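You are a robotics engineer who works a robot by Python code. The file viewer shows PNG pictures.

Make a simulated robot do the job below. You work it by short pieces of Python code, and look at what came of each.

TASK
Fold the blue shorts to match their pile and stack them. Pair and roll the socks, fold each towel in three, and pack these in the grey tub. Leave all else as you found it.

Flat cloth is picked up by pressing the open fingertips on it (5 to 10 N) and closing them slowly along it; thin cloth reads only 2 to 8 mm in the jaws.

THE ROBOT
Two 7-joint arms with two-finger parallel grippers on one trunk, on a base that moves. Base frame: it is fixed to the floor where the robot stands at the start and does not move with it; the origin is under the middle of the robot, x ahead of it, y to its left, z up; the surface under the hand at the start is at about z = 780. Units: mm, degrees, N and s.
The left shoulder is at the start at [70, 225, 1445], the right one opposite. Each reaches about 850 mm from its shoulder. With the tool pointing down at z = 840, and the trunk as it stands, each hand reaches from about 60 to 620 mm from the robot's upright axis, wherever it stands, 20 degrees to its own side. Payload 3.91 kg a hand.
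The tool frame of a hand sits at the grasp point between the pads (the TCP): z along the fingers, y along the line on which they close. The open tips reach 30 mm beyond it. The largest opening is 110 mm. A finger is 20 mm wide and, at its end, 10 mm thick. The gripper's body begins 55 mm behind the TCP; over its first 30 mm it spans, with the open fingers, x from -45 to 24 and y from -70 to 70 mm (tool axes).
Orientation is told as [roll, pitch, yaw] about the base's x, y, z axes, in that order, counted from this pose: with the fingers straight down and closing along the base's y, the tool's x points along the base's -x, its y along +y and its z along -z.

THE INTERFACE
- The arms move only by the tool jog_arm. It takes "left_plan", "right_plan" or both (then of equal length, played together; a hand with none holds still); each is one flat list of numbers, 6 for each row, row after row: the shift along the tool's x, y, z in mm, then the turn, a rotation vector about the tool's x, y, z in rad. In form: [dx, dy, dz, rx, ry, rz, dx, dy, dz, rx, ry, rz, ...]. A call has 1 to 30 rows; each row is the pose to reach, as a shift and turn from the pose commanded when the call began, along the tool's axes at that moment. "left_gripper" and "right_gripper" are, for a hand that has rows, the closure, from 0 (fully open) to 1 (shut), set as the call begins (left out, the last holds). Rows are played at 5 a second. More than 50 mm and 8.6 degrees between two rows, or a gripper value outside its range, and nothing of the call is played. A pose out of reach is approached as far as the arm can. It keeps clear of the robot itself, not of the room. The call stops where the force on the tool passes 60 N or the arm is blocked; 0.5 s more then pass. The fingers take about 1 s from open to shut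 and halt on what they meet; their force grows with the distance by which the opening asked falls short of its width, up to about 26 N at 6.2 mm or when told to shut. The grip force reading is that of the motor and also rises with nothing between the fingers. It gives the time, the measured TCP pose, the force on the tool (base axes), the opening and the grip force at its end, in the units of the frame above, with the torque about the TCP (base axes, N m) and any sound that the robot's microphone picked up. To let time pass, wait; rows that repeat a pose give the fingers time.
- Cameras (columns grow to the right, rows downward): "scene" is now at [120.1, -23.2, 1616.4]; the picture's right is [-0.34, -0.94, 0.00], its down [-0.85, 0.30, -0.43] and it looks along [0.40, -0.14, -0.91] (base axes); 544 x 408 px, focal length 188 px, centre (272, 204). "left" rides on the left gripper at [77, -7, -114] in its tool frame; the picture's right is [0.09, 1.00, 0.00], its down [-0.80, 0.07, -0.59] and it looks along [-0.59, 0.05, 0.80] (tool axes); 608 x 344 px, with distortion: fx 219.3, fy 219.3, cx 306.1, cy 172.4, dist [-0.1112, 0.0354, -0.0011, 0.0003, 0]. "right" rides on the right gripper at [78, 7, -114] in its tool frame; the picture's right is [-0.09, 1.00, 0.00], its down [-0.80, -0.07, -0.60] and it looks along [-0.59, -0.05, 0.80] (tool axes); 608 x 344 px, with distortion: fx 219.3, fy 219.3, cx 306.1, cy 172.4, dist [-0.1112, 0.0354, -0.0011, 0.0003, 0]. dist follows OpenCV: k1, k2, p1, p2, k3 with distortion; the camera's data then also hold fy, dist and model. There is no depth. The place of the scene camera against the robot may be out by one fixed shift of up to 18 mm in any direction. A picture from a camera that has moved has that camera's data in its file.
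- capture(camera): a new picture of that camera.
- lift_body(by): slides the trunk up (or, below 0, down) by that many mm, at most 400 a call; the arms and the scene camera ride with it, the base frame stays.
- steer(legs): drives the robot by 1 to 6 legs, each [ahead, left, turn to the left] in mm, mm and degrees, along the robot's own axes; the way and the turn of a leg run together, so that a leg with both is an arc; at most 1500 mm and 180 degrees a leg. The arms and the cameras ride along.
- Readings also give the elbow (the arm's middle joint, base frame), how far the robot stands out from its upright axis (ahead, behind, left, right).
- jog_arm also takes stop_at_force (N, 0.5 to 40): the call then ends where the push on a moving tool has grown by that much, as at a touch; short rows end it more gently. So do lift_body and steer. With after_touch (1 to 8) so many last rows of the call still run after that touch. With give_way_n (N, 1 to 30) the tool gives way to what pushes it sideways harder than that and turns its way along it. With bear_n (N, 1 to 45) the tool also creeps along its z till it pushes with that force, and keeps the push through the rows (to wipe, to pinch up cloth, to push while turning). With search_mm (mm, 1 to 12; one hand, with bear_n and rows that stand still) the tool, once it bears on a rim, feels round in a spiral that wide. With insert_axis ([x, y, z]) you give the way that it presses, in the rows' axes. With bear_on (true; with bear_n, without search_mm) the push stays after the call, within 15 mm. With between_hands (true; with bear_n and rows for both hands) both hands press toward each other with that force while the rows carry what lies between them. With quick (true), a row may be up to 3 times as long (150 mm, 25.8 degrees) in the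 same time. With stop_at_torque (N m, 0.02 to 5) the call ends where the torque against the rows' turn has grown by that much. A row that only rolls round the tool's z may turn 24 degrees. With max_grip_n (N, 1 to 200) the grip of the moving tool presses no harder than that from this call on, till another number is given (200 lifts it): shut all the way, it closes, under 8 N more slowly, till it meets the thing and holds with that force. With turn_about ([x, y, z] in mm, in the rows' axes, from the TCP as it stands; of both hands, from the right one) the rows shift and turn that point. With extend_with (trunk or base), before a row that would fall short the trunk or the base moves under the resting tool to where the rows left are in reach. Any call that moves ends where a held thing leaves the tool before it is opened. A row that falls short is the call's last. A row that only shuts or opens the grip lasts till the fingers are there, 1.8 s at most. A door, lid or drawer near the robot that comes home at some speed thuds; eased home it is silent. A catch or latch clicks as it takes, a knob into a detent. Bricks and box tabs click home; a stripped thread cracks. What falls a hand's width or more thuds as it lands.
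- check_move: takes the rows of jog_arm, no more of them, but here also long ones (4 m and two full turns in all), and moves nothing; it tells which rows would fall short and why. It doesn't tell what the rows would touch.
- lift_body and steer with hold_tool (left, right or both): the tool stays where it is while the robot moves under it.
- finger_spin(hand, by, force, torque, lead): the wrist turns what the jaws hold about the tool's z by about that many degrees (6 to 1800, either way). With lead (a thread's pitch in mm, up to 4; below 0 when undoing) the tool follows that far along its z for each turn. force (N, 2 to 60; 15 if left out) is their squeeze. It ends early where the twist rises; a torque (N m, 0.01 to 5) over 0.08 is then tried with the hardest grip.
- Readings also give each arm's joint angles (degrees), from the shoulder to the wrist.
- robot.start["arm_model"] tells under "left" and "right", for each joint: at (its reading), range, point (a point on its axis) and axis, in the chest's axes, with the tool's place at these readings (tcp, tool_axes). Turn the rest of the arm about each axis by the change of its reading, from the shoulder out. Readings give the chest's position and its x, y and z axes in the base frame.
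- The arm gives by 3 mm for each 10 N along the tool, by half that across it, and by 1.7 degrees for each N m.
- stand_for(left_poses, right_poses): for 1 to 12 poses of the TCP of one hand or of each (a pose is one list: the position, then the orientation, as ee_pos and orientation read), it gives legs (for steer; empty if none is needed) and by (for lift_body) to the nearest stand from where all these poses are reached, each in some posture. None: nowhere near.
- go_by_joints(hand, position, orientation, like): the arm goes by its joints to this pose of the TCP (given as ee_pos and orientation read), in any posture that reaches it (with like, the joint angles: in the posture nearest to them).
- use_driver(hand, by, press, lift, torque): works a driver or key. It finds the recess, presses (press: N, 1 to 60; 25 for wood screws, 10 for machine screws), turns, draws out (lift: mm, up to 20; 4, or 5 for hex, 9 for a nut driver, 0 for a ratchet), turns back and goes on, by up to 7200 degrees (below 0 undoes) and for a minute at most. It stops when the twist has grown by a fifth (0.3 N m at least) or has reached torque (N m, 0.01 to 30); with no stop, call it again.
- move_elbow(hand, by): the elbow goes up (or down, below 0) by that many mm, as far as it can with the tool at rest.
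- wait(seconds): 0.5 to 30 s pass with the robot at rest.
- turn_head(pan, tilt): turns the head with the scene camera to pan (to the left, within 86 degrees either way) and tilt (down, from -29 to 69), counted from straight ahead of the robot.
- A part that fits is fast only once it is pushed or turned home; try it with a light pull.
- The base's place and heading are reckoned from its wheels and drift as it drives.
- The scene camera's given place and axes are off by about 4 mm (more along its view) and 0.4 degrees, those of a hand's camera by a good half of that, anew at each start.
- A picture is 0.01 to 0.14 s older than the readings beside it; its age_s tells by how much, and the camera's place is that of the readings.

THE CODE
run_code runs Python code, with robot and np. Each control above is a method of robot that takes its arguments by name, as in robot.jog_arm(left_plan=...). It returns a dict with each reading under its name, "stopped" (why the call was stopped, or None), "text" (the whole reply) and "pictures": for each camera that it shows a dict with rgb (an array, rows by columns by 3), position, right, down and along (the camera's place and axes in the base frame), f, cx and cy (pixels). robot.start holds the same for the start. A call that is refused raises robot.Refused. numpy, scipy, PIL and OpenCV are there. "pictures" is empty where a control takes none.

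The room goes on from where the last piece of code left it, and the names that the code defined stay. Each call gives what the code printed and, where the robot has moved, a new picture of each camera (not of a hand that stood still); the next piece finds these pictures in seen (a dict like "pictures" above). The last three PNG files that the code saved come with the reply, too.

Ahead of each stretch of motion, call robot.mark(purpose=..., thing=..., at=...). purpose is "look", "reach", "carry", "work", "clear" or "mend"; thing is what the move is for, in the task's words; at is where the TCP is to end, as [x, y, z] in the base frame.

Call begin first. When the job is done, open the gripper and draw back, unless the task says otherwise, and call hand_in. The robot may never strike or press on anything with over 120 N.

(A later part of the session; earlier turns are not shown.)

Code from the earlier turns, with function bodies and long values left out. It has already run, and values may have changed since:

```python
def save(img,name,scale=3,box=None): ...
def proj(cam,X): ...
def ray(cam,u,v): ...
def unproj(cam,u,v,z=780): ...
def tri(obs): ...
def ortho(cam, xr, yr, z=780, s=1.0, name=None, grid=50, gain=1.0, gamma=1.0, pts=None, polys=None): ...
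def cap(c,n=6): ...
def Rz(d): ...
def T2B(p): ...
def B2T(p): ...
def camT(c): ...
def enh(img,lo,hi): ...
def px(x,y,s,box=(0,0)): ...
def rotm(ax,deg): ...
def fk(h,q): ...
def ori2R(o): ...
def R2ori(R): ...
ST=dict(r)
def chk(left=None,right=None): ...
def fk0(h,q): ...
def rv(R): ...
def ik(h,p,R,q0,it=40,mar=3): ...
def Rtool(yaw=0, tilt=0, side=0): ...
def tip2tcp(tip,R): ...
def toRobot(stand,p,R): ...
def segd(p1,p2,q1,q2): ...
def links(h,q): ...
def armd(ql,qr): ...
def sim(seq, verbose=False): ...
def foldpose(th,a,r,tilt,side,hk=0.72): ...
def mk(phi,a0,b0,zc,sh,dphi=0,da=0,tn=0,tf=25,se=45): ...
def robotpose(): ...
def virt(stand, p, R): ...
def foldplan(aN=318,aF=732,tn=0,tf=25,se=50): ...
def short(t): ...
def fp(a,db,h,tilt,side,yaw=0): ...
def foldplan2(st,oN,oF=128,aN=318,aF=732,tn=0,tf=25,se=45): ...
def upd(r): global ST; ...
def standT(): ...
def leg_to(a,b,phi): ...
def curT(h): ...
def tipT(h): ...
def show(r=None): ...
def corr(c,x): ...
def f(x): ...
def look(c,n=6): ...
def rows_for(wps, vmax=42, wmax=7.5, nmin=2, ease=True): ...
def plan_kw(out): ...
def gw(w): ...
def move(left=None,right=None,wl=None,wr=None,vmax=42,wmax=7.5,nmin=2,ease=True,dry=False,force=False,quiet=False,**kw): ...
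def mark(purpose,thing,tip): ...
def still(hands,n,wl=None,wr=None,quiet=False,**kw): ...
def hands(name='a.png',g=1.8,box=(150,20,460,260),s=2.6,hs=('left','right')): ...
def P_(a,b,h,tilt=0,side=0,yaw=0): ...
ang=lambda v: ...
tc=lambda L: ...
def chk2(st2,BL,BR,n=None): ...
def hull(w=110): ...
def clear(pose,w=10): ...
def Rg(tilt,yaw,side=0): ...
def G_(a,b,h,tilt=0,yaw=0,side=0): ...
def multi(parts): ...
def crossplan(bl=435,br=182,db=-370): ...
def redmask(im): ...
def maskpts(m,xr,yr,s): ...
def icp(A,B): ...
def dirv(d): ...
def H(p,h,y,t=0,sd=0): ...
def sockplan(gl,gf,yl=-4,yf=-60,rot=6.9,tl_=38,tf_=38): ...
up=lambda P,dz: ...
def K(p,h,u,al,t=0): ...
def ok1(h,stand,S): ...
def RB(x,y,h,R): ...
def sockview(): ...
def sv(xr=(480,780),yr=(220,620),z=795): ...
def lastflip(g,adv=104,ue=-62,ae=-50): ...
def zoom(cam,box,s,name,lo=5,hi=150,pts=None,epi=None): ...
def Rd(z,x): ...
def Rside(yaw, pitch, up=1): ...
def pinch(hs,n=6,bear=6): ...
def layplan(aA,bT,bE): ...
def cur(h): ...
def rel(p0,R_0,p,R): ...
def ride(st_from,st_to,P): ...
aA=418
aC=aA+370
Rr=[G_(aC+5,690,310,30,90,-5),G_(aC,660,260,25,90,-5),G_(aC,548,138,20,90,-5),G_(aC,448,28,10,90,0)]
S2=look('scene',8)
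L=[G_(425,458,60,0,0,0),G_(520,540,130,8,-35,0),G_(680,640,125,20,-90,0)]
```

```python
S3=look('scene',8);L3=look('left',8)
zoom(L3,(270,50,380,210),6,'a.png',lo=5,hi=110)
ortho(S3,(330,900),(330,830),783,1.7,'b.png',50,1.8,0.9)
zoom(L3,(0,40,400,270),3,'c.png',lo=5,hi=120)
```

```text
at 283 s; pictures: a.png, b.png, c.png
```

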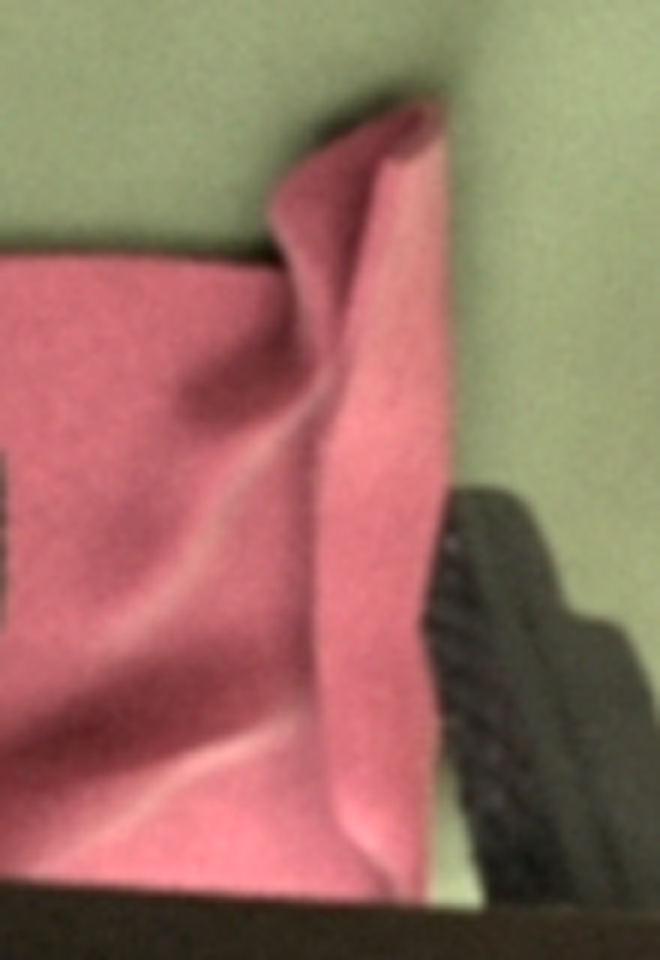

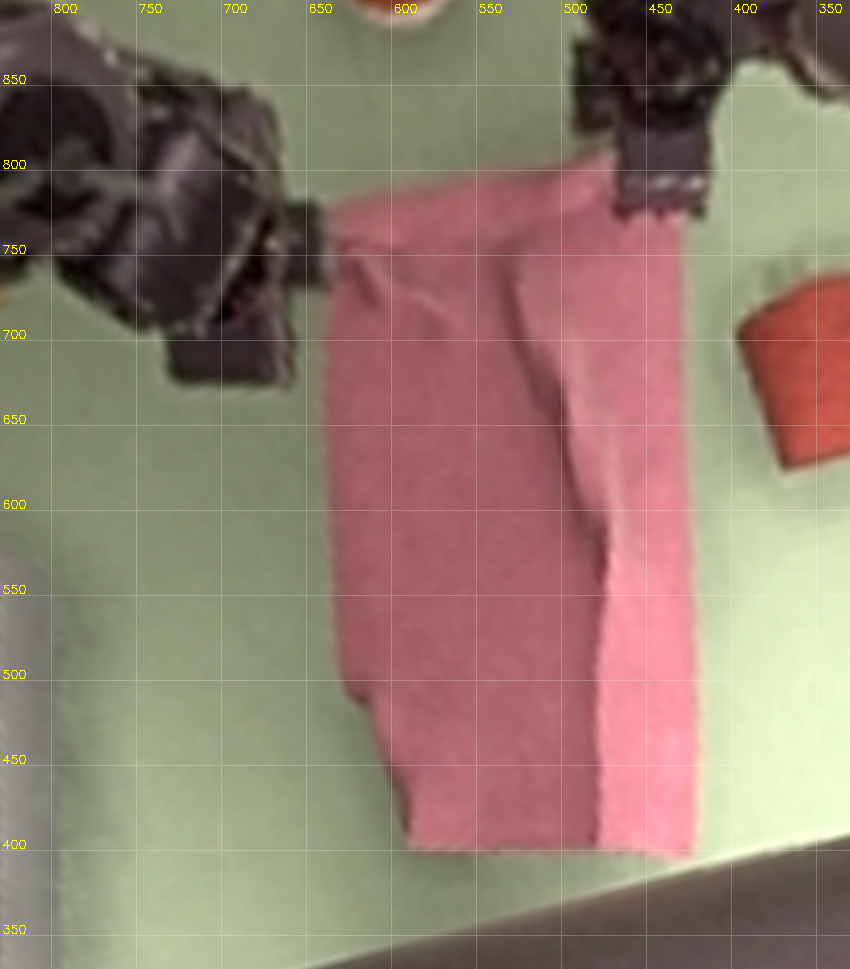

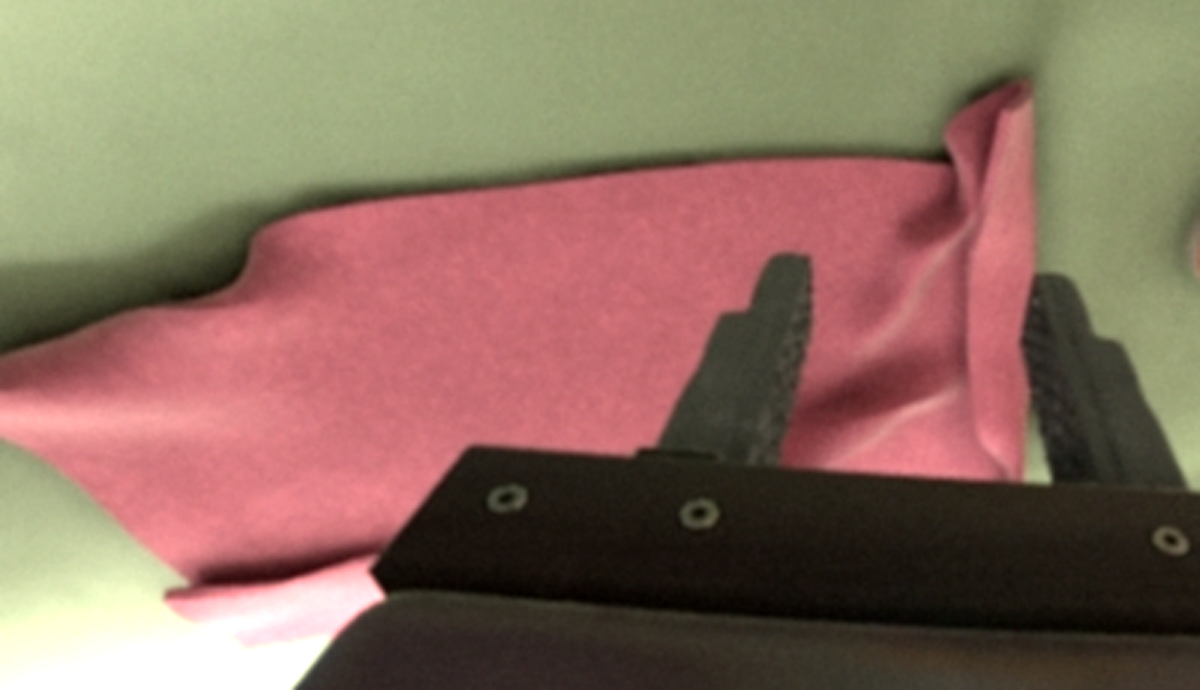

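```python
zs=[783,795,807,820]
zoom(S2,(252,190,284,216),28,'a.png',lo=20,hi=120,epi=[(L3,*px(*p,6,(270,50)),zs) for p in [(438,100),(388,160),(270,205),(320,450)]])
for p in [(438,100),(388,160),(270,205),(320,450),(450,450),(335,810),(0,255),(280,268)]:
    print(p,[unproj(L3,*px(*p,6,(270,50)),z).round()[:2].tolist() for z in zs])
```

```text
(438, 100) [[769.0, 671.0], [762.0, 673.0], [756.0, 675.0], [748.0, 678.0]]
(388, 160) [[760.0, 659.0], [753.0, 661.0], [747.0, 664.0], [740.0, 667.0]]
(270, 205) [[734.0, 649.0], [729.0, 653.0], [724.0, 656.0], [718.0, 659.0]]
(320, 450) [[753.0, 593.0], [747.0, 599.0], [741.0, 605.0], [734.0, 611.0]]
(450, 450) [[788.0, 591.0], [780.0, 597.0], [773.0, 603.0], [764.0, 609.0]]
(335, 810) [[773.0, 481.0], [766.0, 492.0], [759.0, 503.0], [752.0, 515.0]]
(0, 255) [[678.0, 641.0], [675.0, 644.0], [673.0, 648.0], [670.0, 652.0]]
(280, 268) [[738.0, 636.0], [732.0, 640.0], [727.0, 644.0], [721.0, 648.0]]
at 283 s; pictures: a.png
```

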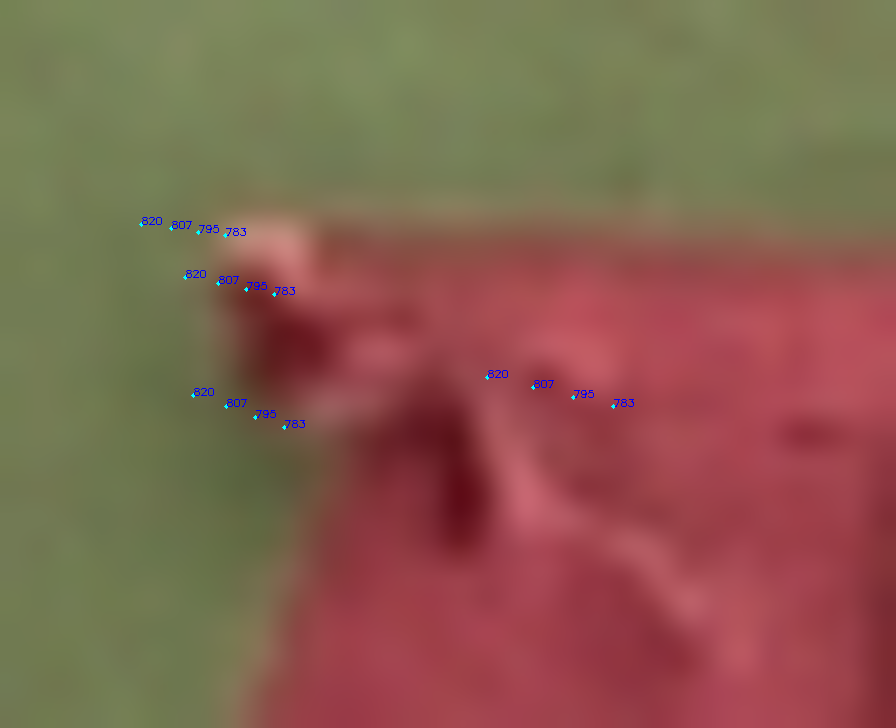

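```python
def xplan(aF,bL,bR,Ln=420):
    t=Ln/3
    P=[(aF-25,Ln+10,55),(aF-40,Ln-40,50),(aF-150,Ln-140,35),(aF-2*t-5,t+5,10),(aF-2*t+40,t-35,-10),(aF-t-30,30,-35)]
    return [G_(a,bL,h,tl,-90) for a,h,tl in P],[G_(a,bR,h,tl,90) for a,h,tl in P]
for z in (1320,1290,1260):
    st=(210,570,0,z)
    L,Rr=xplan(830,690,460)
    print(z,chk2(st,[G_(757,652,4,0,-90),G_(760,680,200,30,-90)]+L+[G_(830,690,8,0,-90),G_(690,690,120,10,-90),G_(570,690,40,45,-90)],[G_(788,447,28,10,90),G_(760,450,200,30,90)]+Rr+[G_(830,460,8,0,90),G_(690,460,120,10,90),G_(570,460,40,45,90)]))
```

```text
1320 ['left hand would fall short: row 8, 9 (row 8: joint 3 at its end (1 is at the shoulder); short by 6.0 mm and 1.0 degrees', 'right hand would fall short: row 8, 9 (row 8: joint 3 at its end (1 is at the shoulder); short by 8.0 mm and 2.0 degrees']
1290 every row is in reach
1260 every row is in reach
at 283 s; pictures: scene
```

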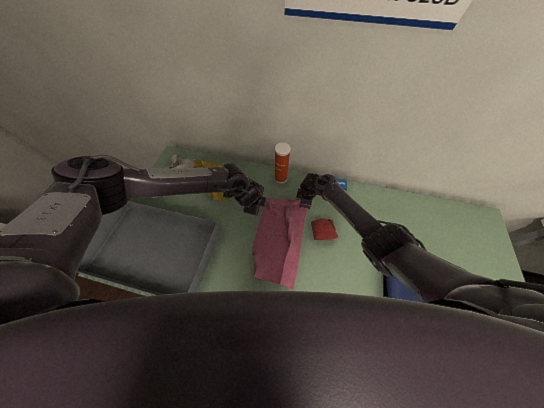

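```python
mark('reach','pink towel far corner',[757,652,785])
r=upd(robot.lift_body(by=-160,hold_tool='both'));show(r)
r=upd(robot.steer(legs=[leg_to(205,570,0)],hold_tool='right'));show(r)
```

```text
t 286.4 stand [ 198.9  456.2   15.  1285.3]
 left tip [679.9 640.5 906.5] ori [ 20.3   0.4 -90.1] F [ 1.6 -2.1 -0.2] w 50.2 gf 0.1 q [ 80  30 -96 101 -68 -28  52]
 right tip [787.9 448.1 808.1] ori [-10.3   0.1  90. ] F [ 1.7  0.9 -1.3] w 4.4 gf 26.3 q [ 24   6 -10  73 -59 -84  -8]
t 289.2 stand [ 2.0490e+02  5.7000e+02 -7.0000e-01  1.2854e+03]
 left tip [717.6 621.6 905.6] ori [  20.3    0.4 -105.4] F [ 1.1  1.2 -0.1] w 50.2 gf 0.0 q [ 80  30 -96 101 -68 -28  52]
 right tip [786.6 445.  807. ] ori [-10.    0.1  89.5] F [ 1.4  0.6 -1.5] w 4.4 gf 26.2 q [ 30   5 -16  66 -61 -78 -16]
at 289 s; pictures: scene, left
```

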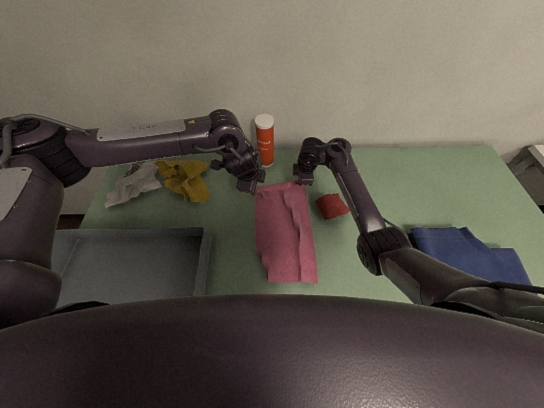

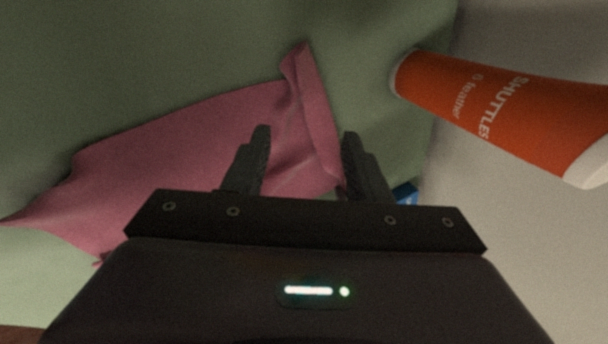

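```python
L4=look('left',8)
ortho(L4,(680,830),(560,720),790,6,'a.png',10,2.2,0.9)
```

```text
at 289 s; pictures: a.png
```

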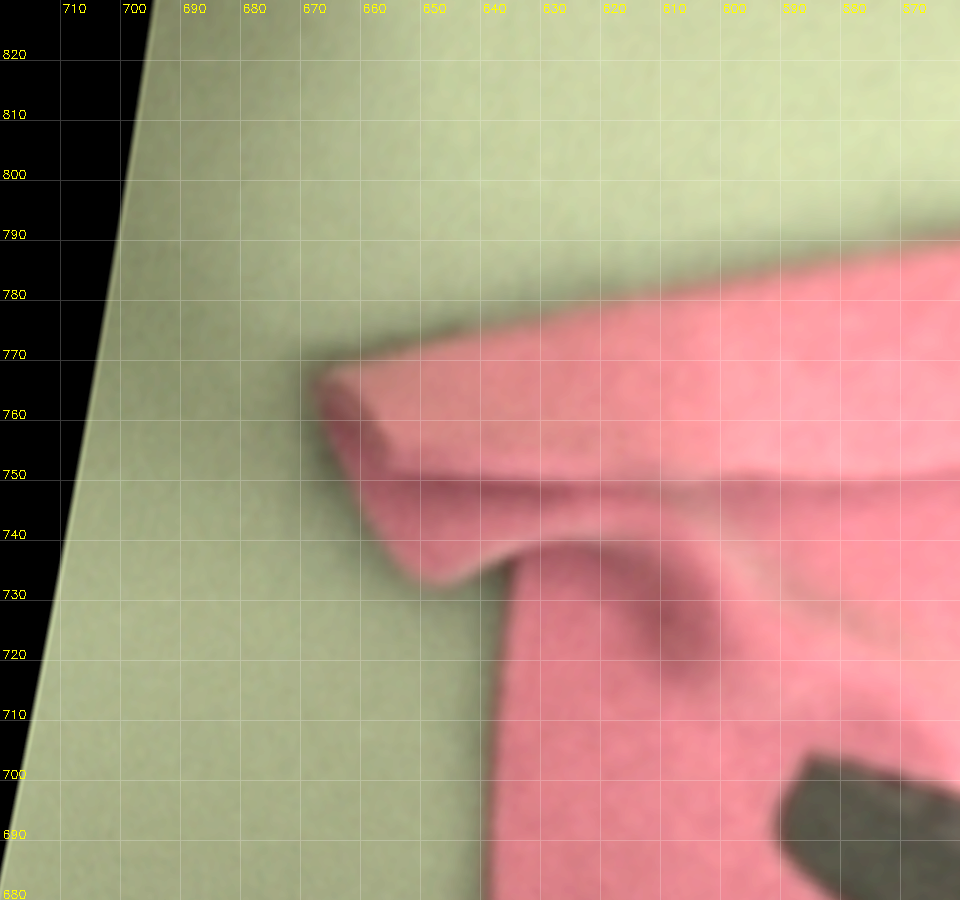

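```python
r=move(left=[G_(757,645,50,4,-88),G_(762,646,9,0,-86)],wl=32,vmax=34,quiet=True)
show(r)
r=pinch(['left'],n=5,bear=5)
hands('a.png',hs=('left',))
```

```text
t 290.9 stand [ 2.0490e+02  5.6990e+02 -7.0000e-01  1.2854e+03]
 left tip [762.4 645.5 788.4] ori [ -0.1  -0.1 -86.1] F [-0.2 -0.1  1.8] w 32.1 gf 0.1 q [ 71  10 -97  52 -70  -8  45]
 right tip [786.1 444.7 807.3] ori [-10.    0.1  89.5] F [ 0.9  0.7 -0.9] w 4.4 gf 25.8 q [ 30   5 -16  67 -61 -78 -16]
 left joints allow a turn about the tool's z of: [250.0, -270.0]
t 297.6 stand [ 2.0490e+02  5.6990e+02 -7.0000e-01  1.2854e+03]
 left tip [762.8 645.3 785.5] ori [ -0.1  -0.4 -85.8] F [ 0.5 -1.7  4.7] w 8.4 gf 12.1 q [ 70  10 -97  51 -69  -8  45]
 right tip [786.1 444.4 807.5] ori [-10.    0.1  89.5] F [ 0.5  0.8 -1. ] w 4.4 gf 26.1 q [ 30   5 -16  66 -61 -78 -16]
 left joints allow a turn about the tool's z of: [250.0, -260.0]
at 298 s; pictures: scene, left, a.png
```

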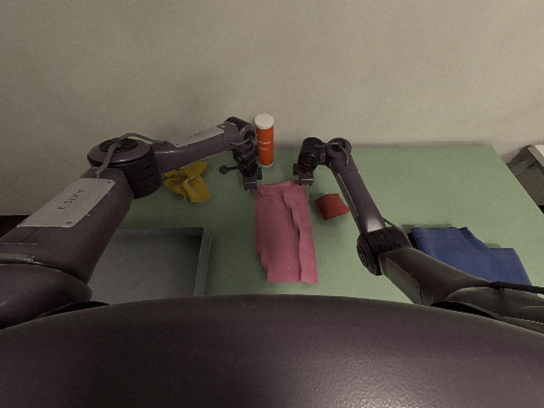

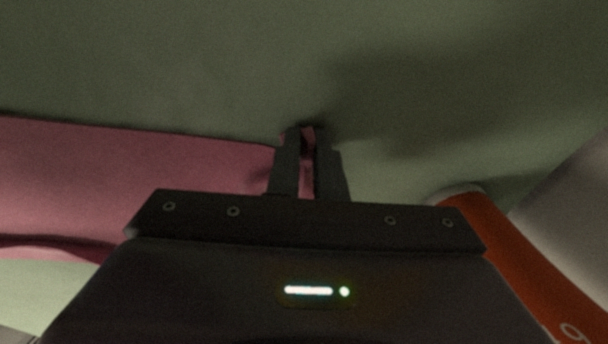

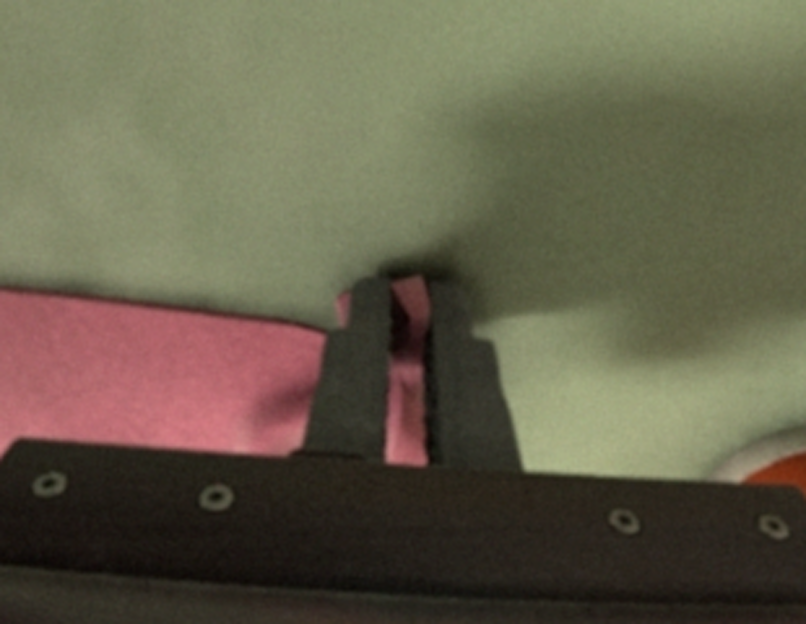

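```python
mark('work','pink towel: hang it out flat',[780,690,1210])
L=[G_(765,652,90,8,-88),G_(772,672,260,32,-90),G_(778,688,425,50,-90)]
Rr=[G_(782,450,100,14,90),G_(778,466,265,34,90),G_(778,478,428,50,90)]
r=move(left=L,right=Rr,vmax=34,wl=0)
```

```text
t 302.8 stand [ 2.0490e+02  5.6990e+02 -7.0000e-01  1.2862e+03]
 left tip [ 775.6  685.7 1201. ] ori [ 50.    0.2 -90.2] F [-0.1 -1.5 -0.6] w 7.3 gf 8.9 q [ 131   37 -110  120  -72  -19   82]
 right tip [ 778.   479.  1206.5] ori [-49.8   0.2  89.9] F [ 0.3  0.2 -4.5] w 4.4 gf 25.8 q [  35    2  -22  121  -13 -107  -56]
 left joints allow a turn about the tool's z of: [260.0, -90.0] | right joints allow a turn about the tool's z of: [20.0, -100.0]
at 303 s; pictures: scene, right, left
```

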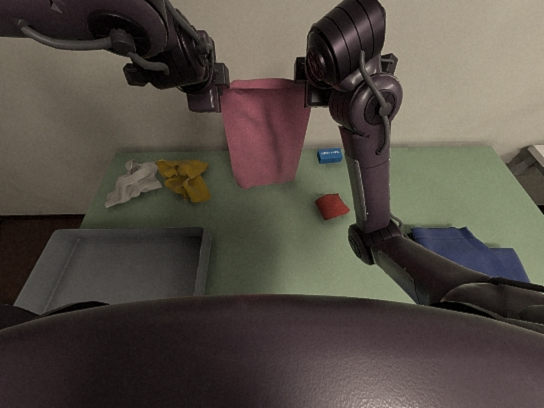

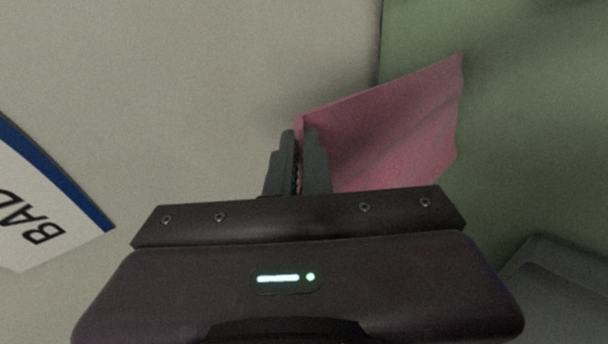

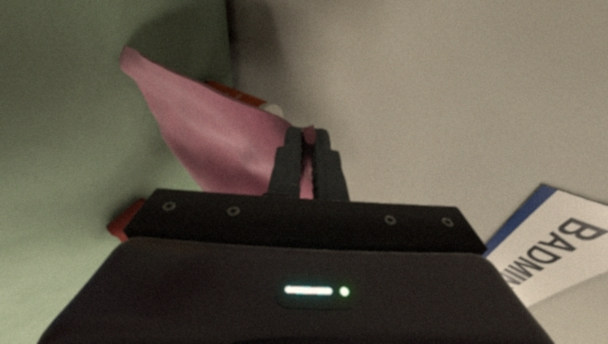

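```python
S2=look('scene',6);L2=look('left',4);R2=look('right',4)
zoom(S2,(200,65,330,200),7,'a.png',lo=10,hi=150)
zoom(L2,(100,30,330,210),4,'b.png',lo=5,hi=140)
zoom(R2,(280,40,480,200),4,'c.png',lo=5,hi=140)
```

```text
at 306 s; pictures: a.png, b.png, c.png
```

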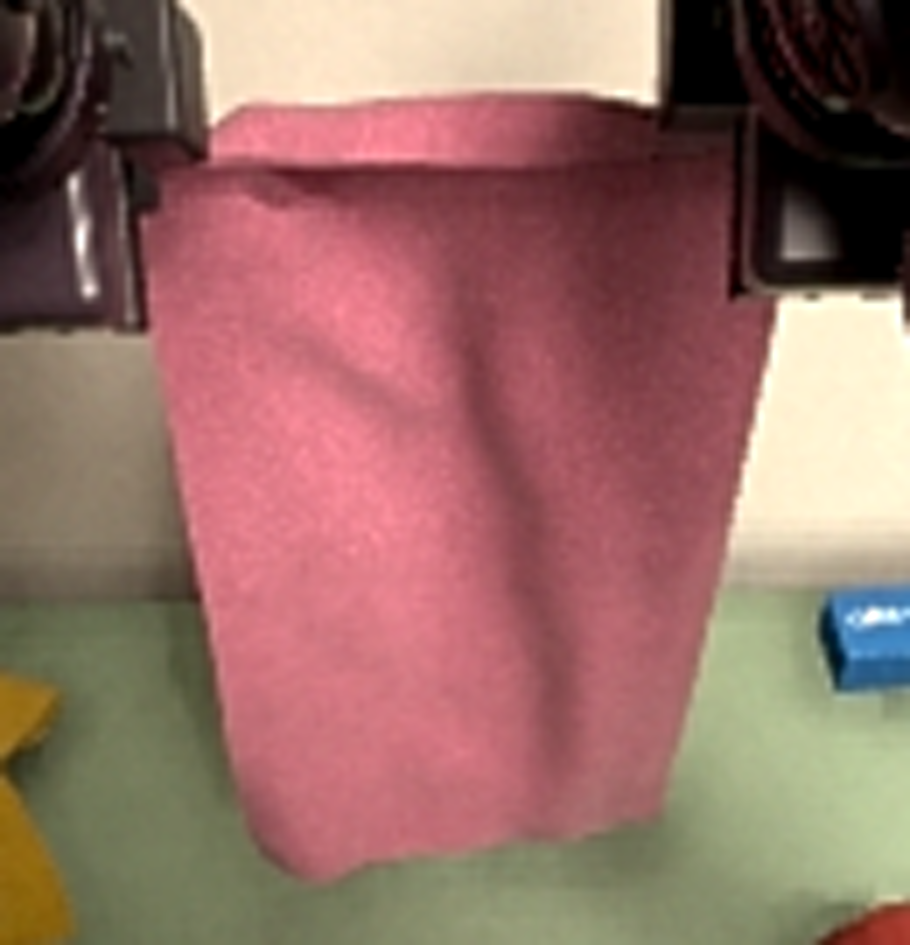

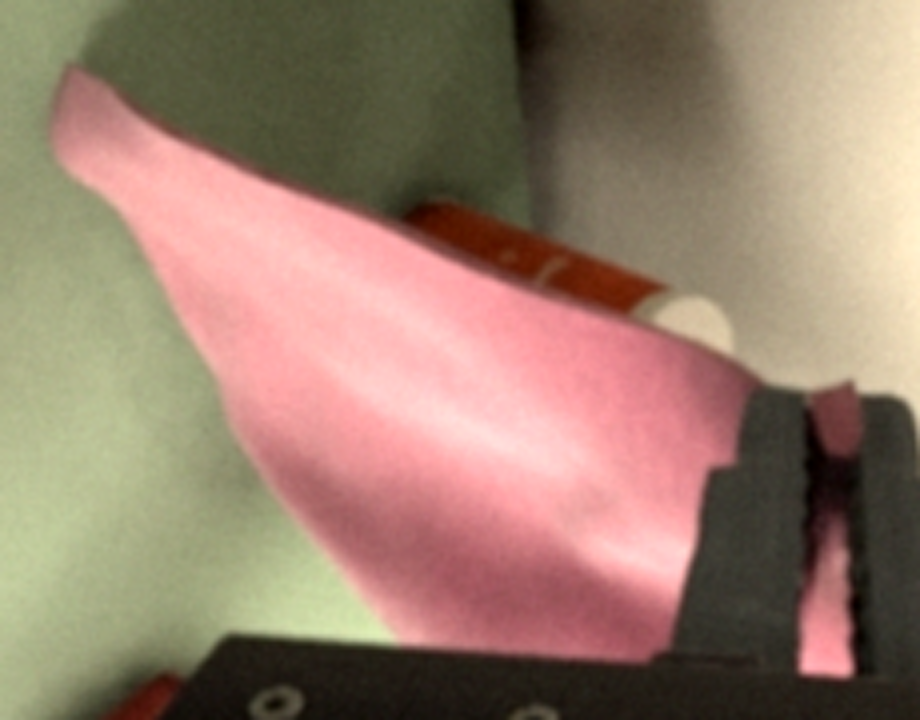

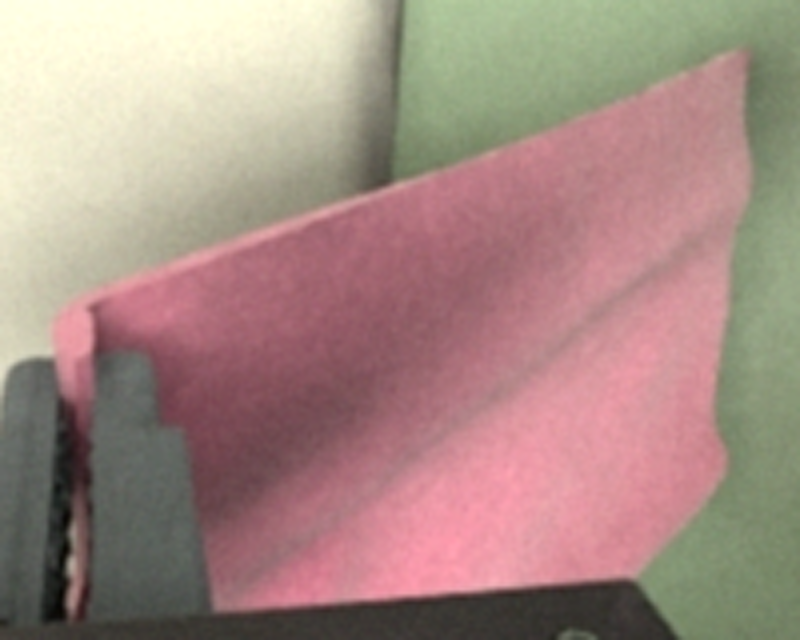

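```python
print('A',tri([(S2,*px(660,822,7,(200,65))),(R2,*px(746,48,4,(280,40)))]))
print('B',tri([(S2,*px(255,840,7,(200,65))),(L2,*px(72,66,4,(100,30)))]))
print('B2',tri([(S2,*px(315,885,7,(200,65))),(L2,*px(55,155,4,(100,30))),(R2,*px(726,470,4,(280,40)))]))
def onplane_a(cam,u,v,a):
    d=ray(cam,u,v);return cam['position']+d*(a-cam['position'][0])/d[0]
for p in [(145,230),(778,310),(225,740),(690,700)]: print(p,onplane_a(S2,*px(*p,7,(200,65)),785).round())
```

```text
A (array([801.26858032, 469.99487168, 781.04508017]), [array([-0.2, -0.1]), array([ 0.4, -0.4])])
B (array([754.92136042, 709.7508626 , 832.66377319]), [array([-0.2,  0.1]), array([0.6, 0.5])])
B2 (array([745.68546749, 675.80032146, 799.42314365]), [array([ 0.7, -0. ]), array([ 1. , -1.1]), array([0.9, 0.9])])
(145, 230) [ 785.  693. 1174.]
(778, 310) [ 785.  463. 1141.]
(225, 740) [785. 719. 886.]
(690, 700) [785. 469. 917.]
at 306 s; pictures: none, as the robot has not moved
```

```python
def xplan2(aF,bL,bR,dL=0,dR=0):
    # (a rel. to aF, h, tilt); dL/dR: how much shorter that hand's hanging length is than 415
    P=[(-18,420,50),(-45,378,46),(-155,268,30),(-280,148,5),(-278,105,-12),(-235,58,-30),(-185,22,-40)]
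    def mkp(b,yaw,d):
        out=[]
        for i,(a,h,tl) in enumerate(P):
            if i<5: out.append(G_(aF+a,b,h-d,tl,yaw))
            elif i==5: out.append(G_(aF+a-d*0.7,b,h-d*0.5,tl,yaw))
            else: out.append(G_(aF+a-d,b,h,tl,yaw))
        return out
    return mkp(bL,-90,dL),mkp(bR,90,dR)
L,Rr=xplan2(830,688,476,16,0)
print([clear(p,10) for p in L])
if move(left=L,right=Rr,vmax=34,dry=True):
    mark('work','pink towel: lay down and fold first third',L[-1][0])
    r=move(left=L[:4],right=Rr[:4],vmax=34,max_grip_n=200)
```

```text
[(405, 394), (371, 353), (291, 246), (211, 131), (158, 86), (89, 44), (42, 14)]
rows 20 right hand would fall short: row 13, 14, 15, 16, 17, 18, 19, 20 (row 13: joint 6 at its end (1 is at the shoulder); short by 3.0 mm and 1.0 degrees; the last pose is in reach with the trunk moved by -150.0 mm; with extend_with the robot looks for a place from which the rows are in reach)
at 306 s; pictures: scene
```

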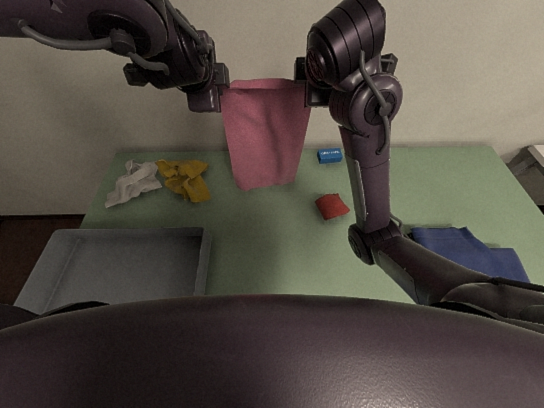

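```python
def xplan2(aF,bL,bR,dL=0,dR=0,tl=(50,46,30,5,-12,-30,-40),sd=0):
    P=[(-18,420),(-45,378),(-155,268),(-280,148),(-278,105),(-235,58),(-185,22)]
    def mkp(b,yaw,d,s):
        out=[]
        for i,(a,h) in enumerate(P):
            ss=s*[0,0.3,0.8,1,1,0.6,0][i]
            if i<5: out.append(G_(aF+a,b,h-d,tl[i],yaw,ss))
            elif i==5: out.append(G_(aF+a-d*0.7,b,h-d*0.5,tl[i],yaw,ss))
            else: out.append(G_(aF+a-d,b,h,tl[i],yaw,ss))
        return out
    return mkp(bL,-90,dL,-sd),mkp(bR,90,dR,sd)
for tl in [(50,46,35,20,10,-10,-30),(50,46,35,20,10,-5,-20),(50,46,35,15,0,-20,-35)]:
  for sd in (0,15):
    L,Rr=xplan2(830,688,476,16,0,tl,sd);print(tl,sd,end=' ');move(left=L,right=Rr,vmax=34,dry=True)
print(ST['right_elbow'] if 'right_elbow' in ST else [k for k in ST])
```

```text
(50, 46, 35, 20, 10, -10, -30) 0 rows 20 right hand would fall short: row 18, 19, 20 (row 18: joint 6 at its end (1 is at the shoulder); short by 7.0 mm and 3.0 degrees; another posture of the arm reaches the last pose; with extend_with the robot looks for a place from which the rows are in reach)
(50, 46, 35, 20, 10, -10, -30) 15 rows 20 right hand would fall short: row 12, 18, 19, 20 (row 12: the arm would meet the robot's body; short by 5.0 mm and 1.0 degrees; another posture of the arm reaches the last pose; with extend_with the robot looks for a place from which the rows are in reach)
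(50, 46, 35, 20, 10, -5, -20) 0 rows 19 every row is in reach
(50, 46, 35, 20, 10, -5, -20) 15 rows 19 right hand would fall short: row 12 (row 12: the arm would meet the robot's body; short by 9.0 mm and 1.0 degrees; another posture of the arm reaches the last pose; with extend_with the robot looks for a place from which the rows are in reach)
(50, 46, 35, 15, 0, -20, -35) 0 rows 20 right hand would fall short: row 16, 17, 18, 19, 20 (row 16: joint 6 at its end (1 is at the shoulder); short by 11.0 mm and 3.0 degrees; another posture of the arm reaches the last pose; with extend_with the robot looks for a place from which the rows are in reach)
(50, 46, 35, 15, 0, -20, -35) 15 rows 20 right hand would fall short: row 16, 17, 18, 19, 20 (row 16: joint 6 at its end (1 is at the shoulder); short by 4.0 mm and 1.0 degrees; another posture of the arm reaches the last pose; with extend_with the robot looks for a place from which the rows are in reach)
[535.0, 206.0, 1051.0]
at 306 s; pictures: scene
```

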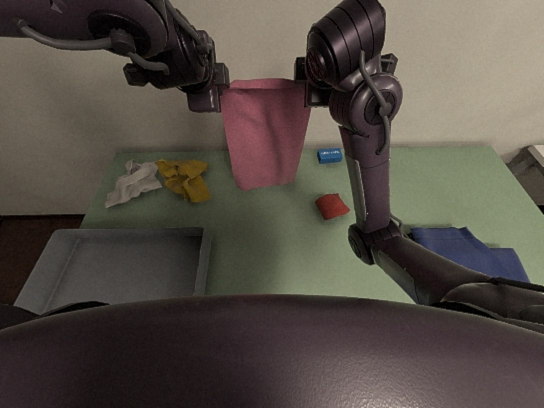

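```python
L,Rr=xplan2(830,688,476,16,0,(50,46,35,20,10,-6,-22),0)
if move(left=L,right=Rr,vmax=34,dry=True):
    mark('work','pink towel: lay down and fold first third',L[-1][0])
    r=move(left=L,right=Rr,vmax=34,max_grip_n=200)
    S2=look('scene',6)
    ortho(S2,(450,900),(380,800),783,2,'a.png',50,1.8,0.9)
```

```text
rows 19 every row is in reach
t 310.9 stand [ 2.0490e+02  5.6990e+02 -7.0000e-01  1.2827e+03]
 left tip [630.9 687.8 800.3] ori [-21.8   0.1 -89.8] F [ 0.5 -1.   0.6] w 6.2 gf 5.7 q [  85   16 -125   74  -65   24   59]
 right tip [648.2 477.3 800.3] ori [21.3 -0.3 90.1] F [-0.3 -0.7  1.6] w 4.4 gf 25.9 q [  16   -9  -12   77    1 -114  -77]
 left joints allow a turn about the tool's z of: [240.0, -120.0] | right joints allow a turn about the tool's z of: [40.0, 0.0]
at 311 s; pictures: scene, right, left, a.png
```

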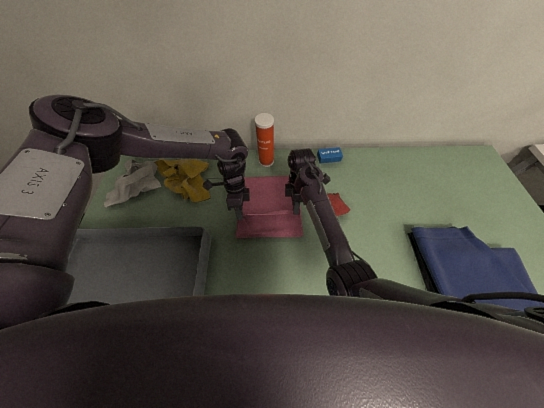

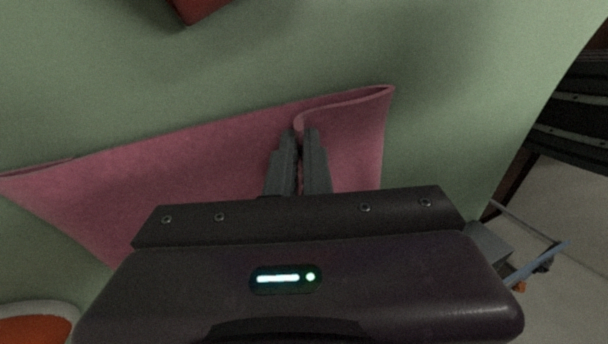

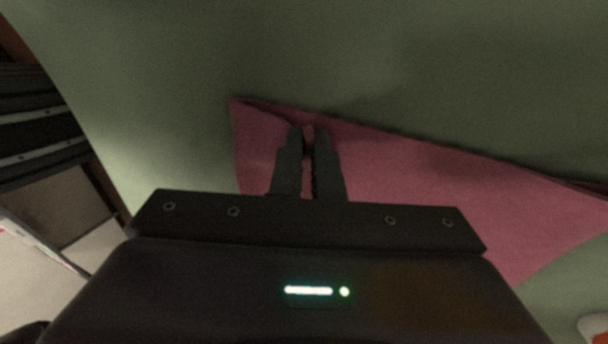

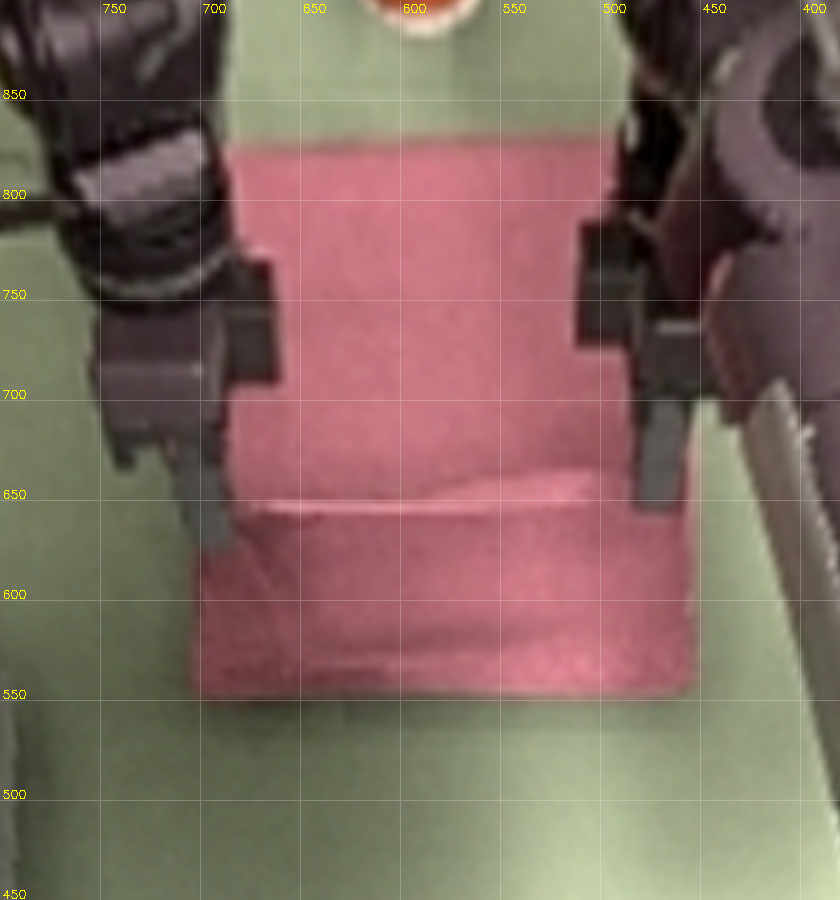

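```python
L=[G_(645,688,16,-14,-90),G_(685,688,14,-4,-90),G_(730,687,45,0,-90),G_(808,686,55,0,-90)]
Rr=[G_(660,477,16,-14,90),G_(700,477,14,-4,90),G_(745,476,45,0,90),G_(815,475,55,0,90)]
if move(left=L,right=Rr,vmax=26,dry=True):
    mark('reach','pink towel far corners',[812,686,785])
    still(['left','right'],1,wl=26,wr=26,quiet=True)
    r=move(left=L[:2],right=Rr[:2],vmax=20,quiet=True)
    r=move(left=L[2:],right=Rr[2:],vmax=38,wl=38,wr=38)
    S2=look('scene',6);L2=look('left',6);R2=look('right',6)
    ortho(S2,(450,900),(380,800),783,2,'a.png',50,1.8,0.9)
    ortho(L2,(740,880),(620,760),782,5,'b.png',10,2.2,0.9)
    ortho(R2,(740,880),(410,550),782,5,'c.png',10,1.8,0.9)
```

```text
rows 9 every row is in reach
t 319.8 stand [ 2.0490e+02  5.6990e+02 -7.0000e-01  1.2856e+03]
 left tip [808.2 684.8 833.6] ori [ -0.1   0.  -90. ] F [-1.1 -0.5 -0.5] w 38.1 gf 0.0 q [  88    8 -127   52  -58   20   52]
 right tip [815.1 474.7 834.7] ori [-0.2 -0.2 90.1] F [-0.4  0.4 -1.4] w 38.5 gf 0.0 q [ 34  -8 -11  59  -1 -94 -76]
 left joints allow a turn about the tool's z of: [240.0, -150.0] | right joints allow a turn about the tool's z of: [110.0, -180.0]
at 320 s; pictures: scene, right, left, a.png, b.png, c.png
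```

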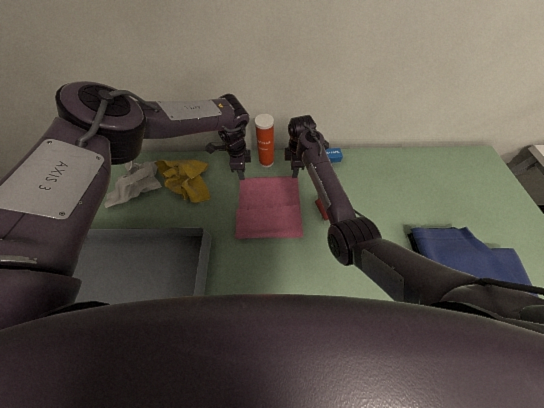

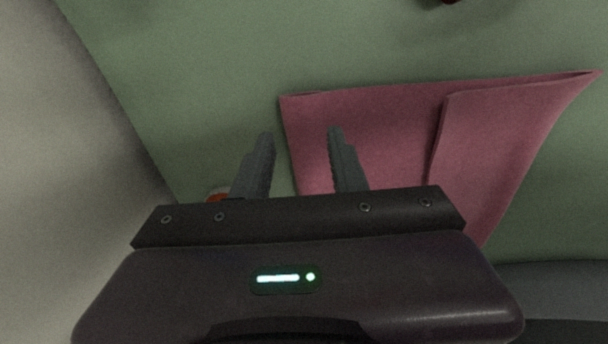

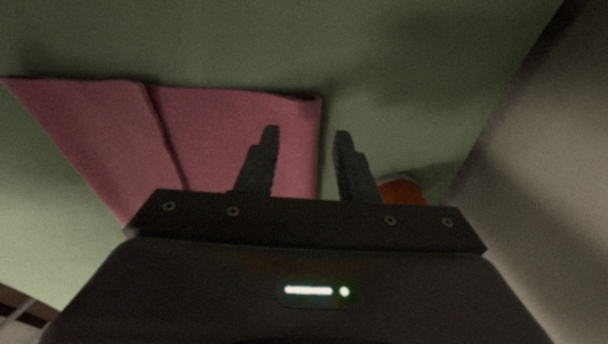

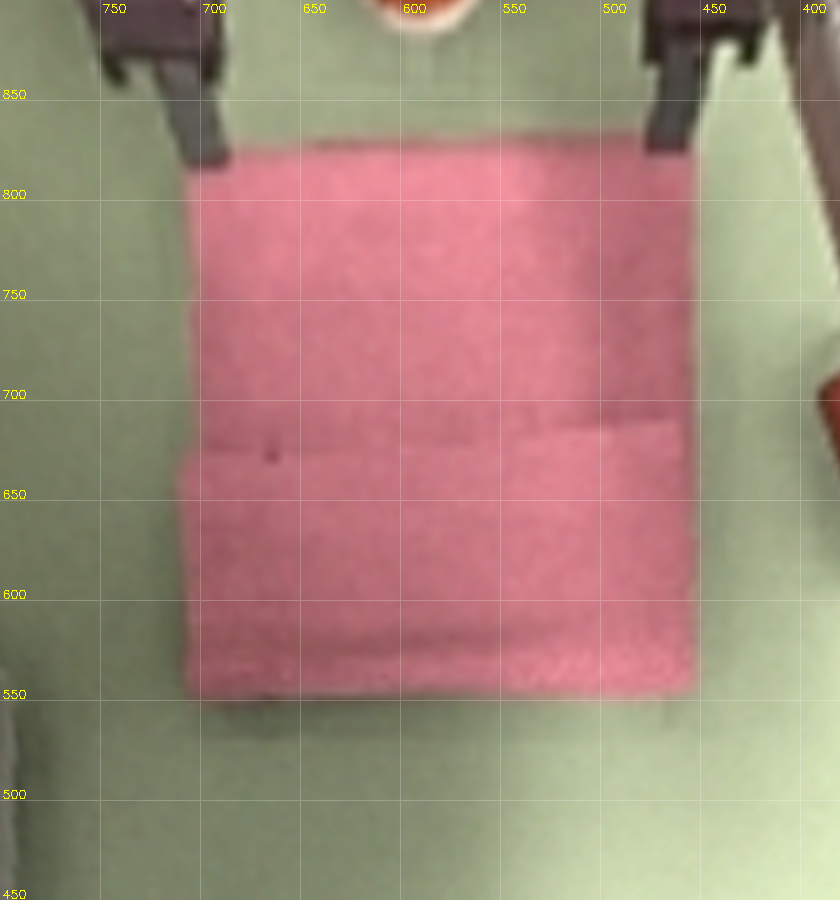

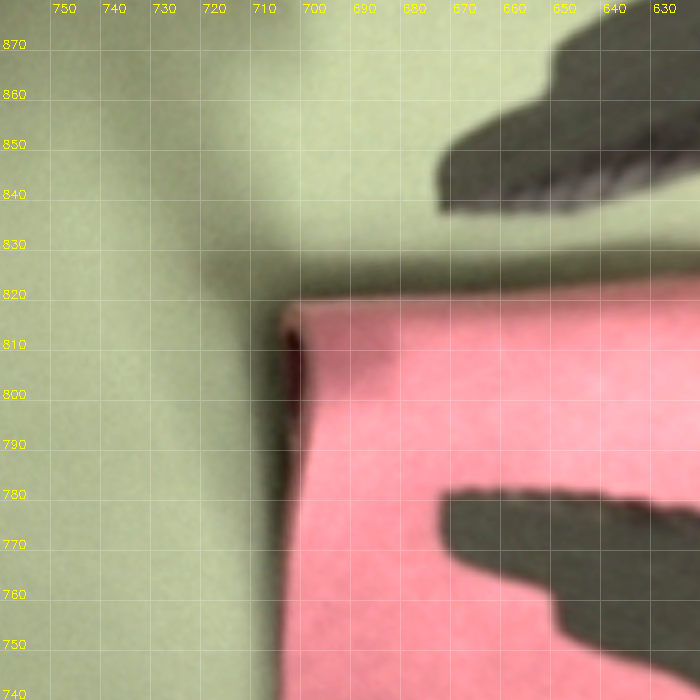

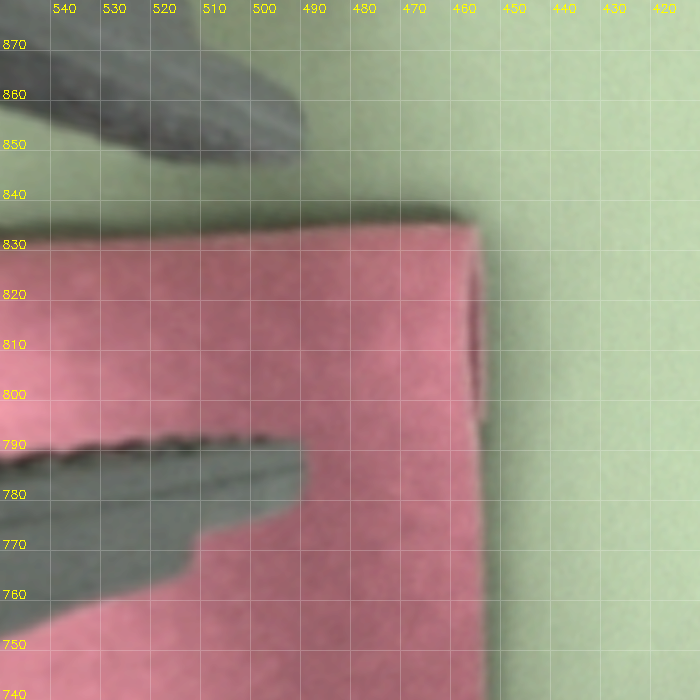

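```python
r=move(left=[G_(809,686,11,0,-87)],right=[G_(823,475,11,0,93)],wl=30,wr=30,vmax=30,quiet=True)
r=pinch(['left','right'],n=5,bear=6)
hands('a.png')
```

```text
t 324.2 stand [ 2.0490e+02  5.6990e+02 -7.0000e-01  1.2857e+03]
 left tip [809.1 686.9 785.9] ori [ -0.1   0.3 -86.8] F [ 1.1 -1.   5.8] w 4.8 gf 25.8 q [  80    3 -128   41  -55   21   52]
 right tip [823.1 474.7 786.8] ori [ 0.1 -0.1 92.9] F [-0.5 -0.7  5.4] w 0.0 gf 18.4 q [ 39  -8 -11  45  -3 -84 -77]
 left joints allow a turn about the tool's z of: [240.0, -290.0] | right joints allow a turn about the tool's z of: [70.0, -150.0]
at 324 s; pictures: scene, right, left, a.png
```

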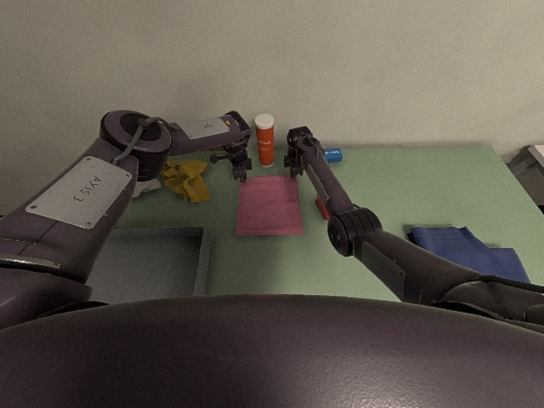

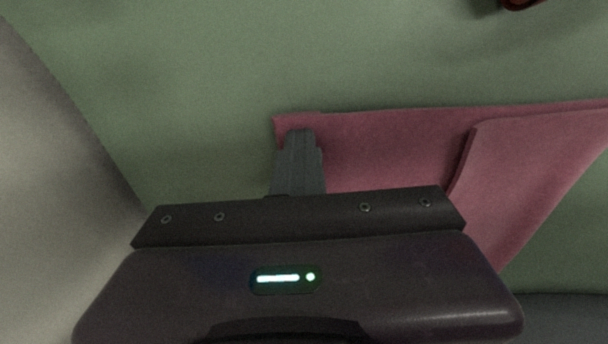

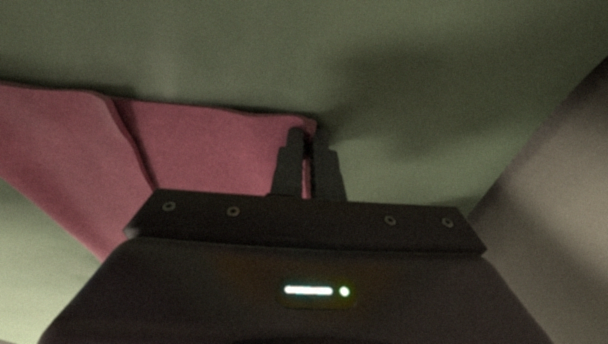

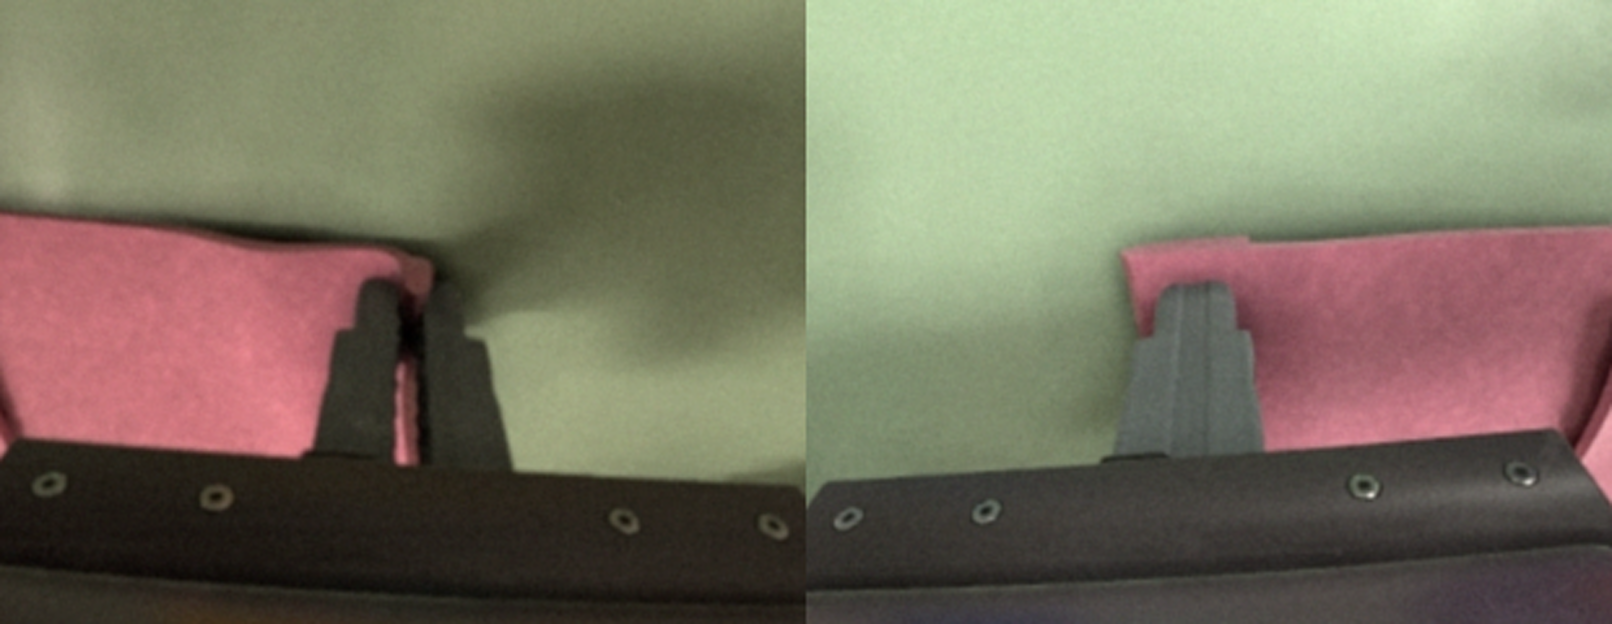

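```python
mark('mend','pink towel far right corner',[822,476,785])
r=move(right=[G_(822,476,14,0,92)],vmax=30,quiet=True)
r=move(right=[G_(820,476,22,-9,92)],wr=44,vmax=30)
R2=look('right',6)
ortho(R2,(760,900),(410,550),784,5,'c.png',10,1.8,0.9)
```

```text
t 326.2 stand [ 2.0490e+02  5.6990e+02 -7.0000e-01  1.2856e+03]
 left tip [809.2 686.8 785.9] ori [ -0.1   0.3 -86.9] F [ 0.5 -0.8  5.8] w 4.8 gf 25.8 q [  80    3 -128   41  -55   21   52]
 right tip [821.  477.3 801. ] ori [ 9.  -0.2 92. ] F [ 2.  -1.3 -1.1] w 44.4 gf 0.0 q [ 49 -11  -7  29  -3 -88 -77]
 right joints allow a turn about the tool's z of: [280.0, -120.0]
at 326 s; pictures: scene, right, c.png
```

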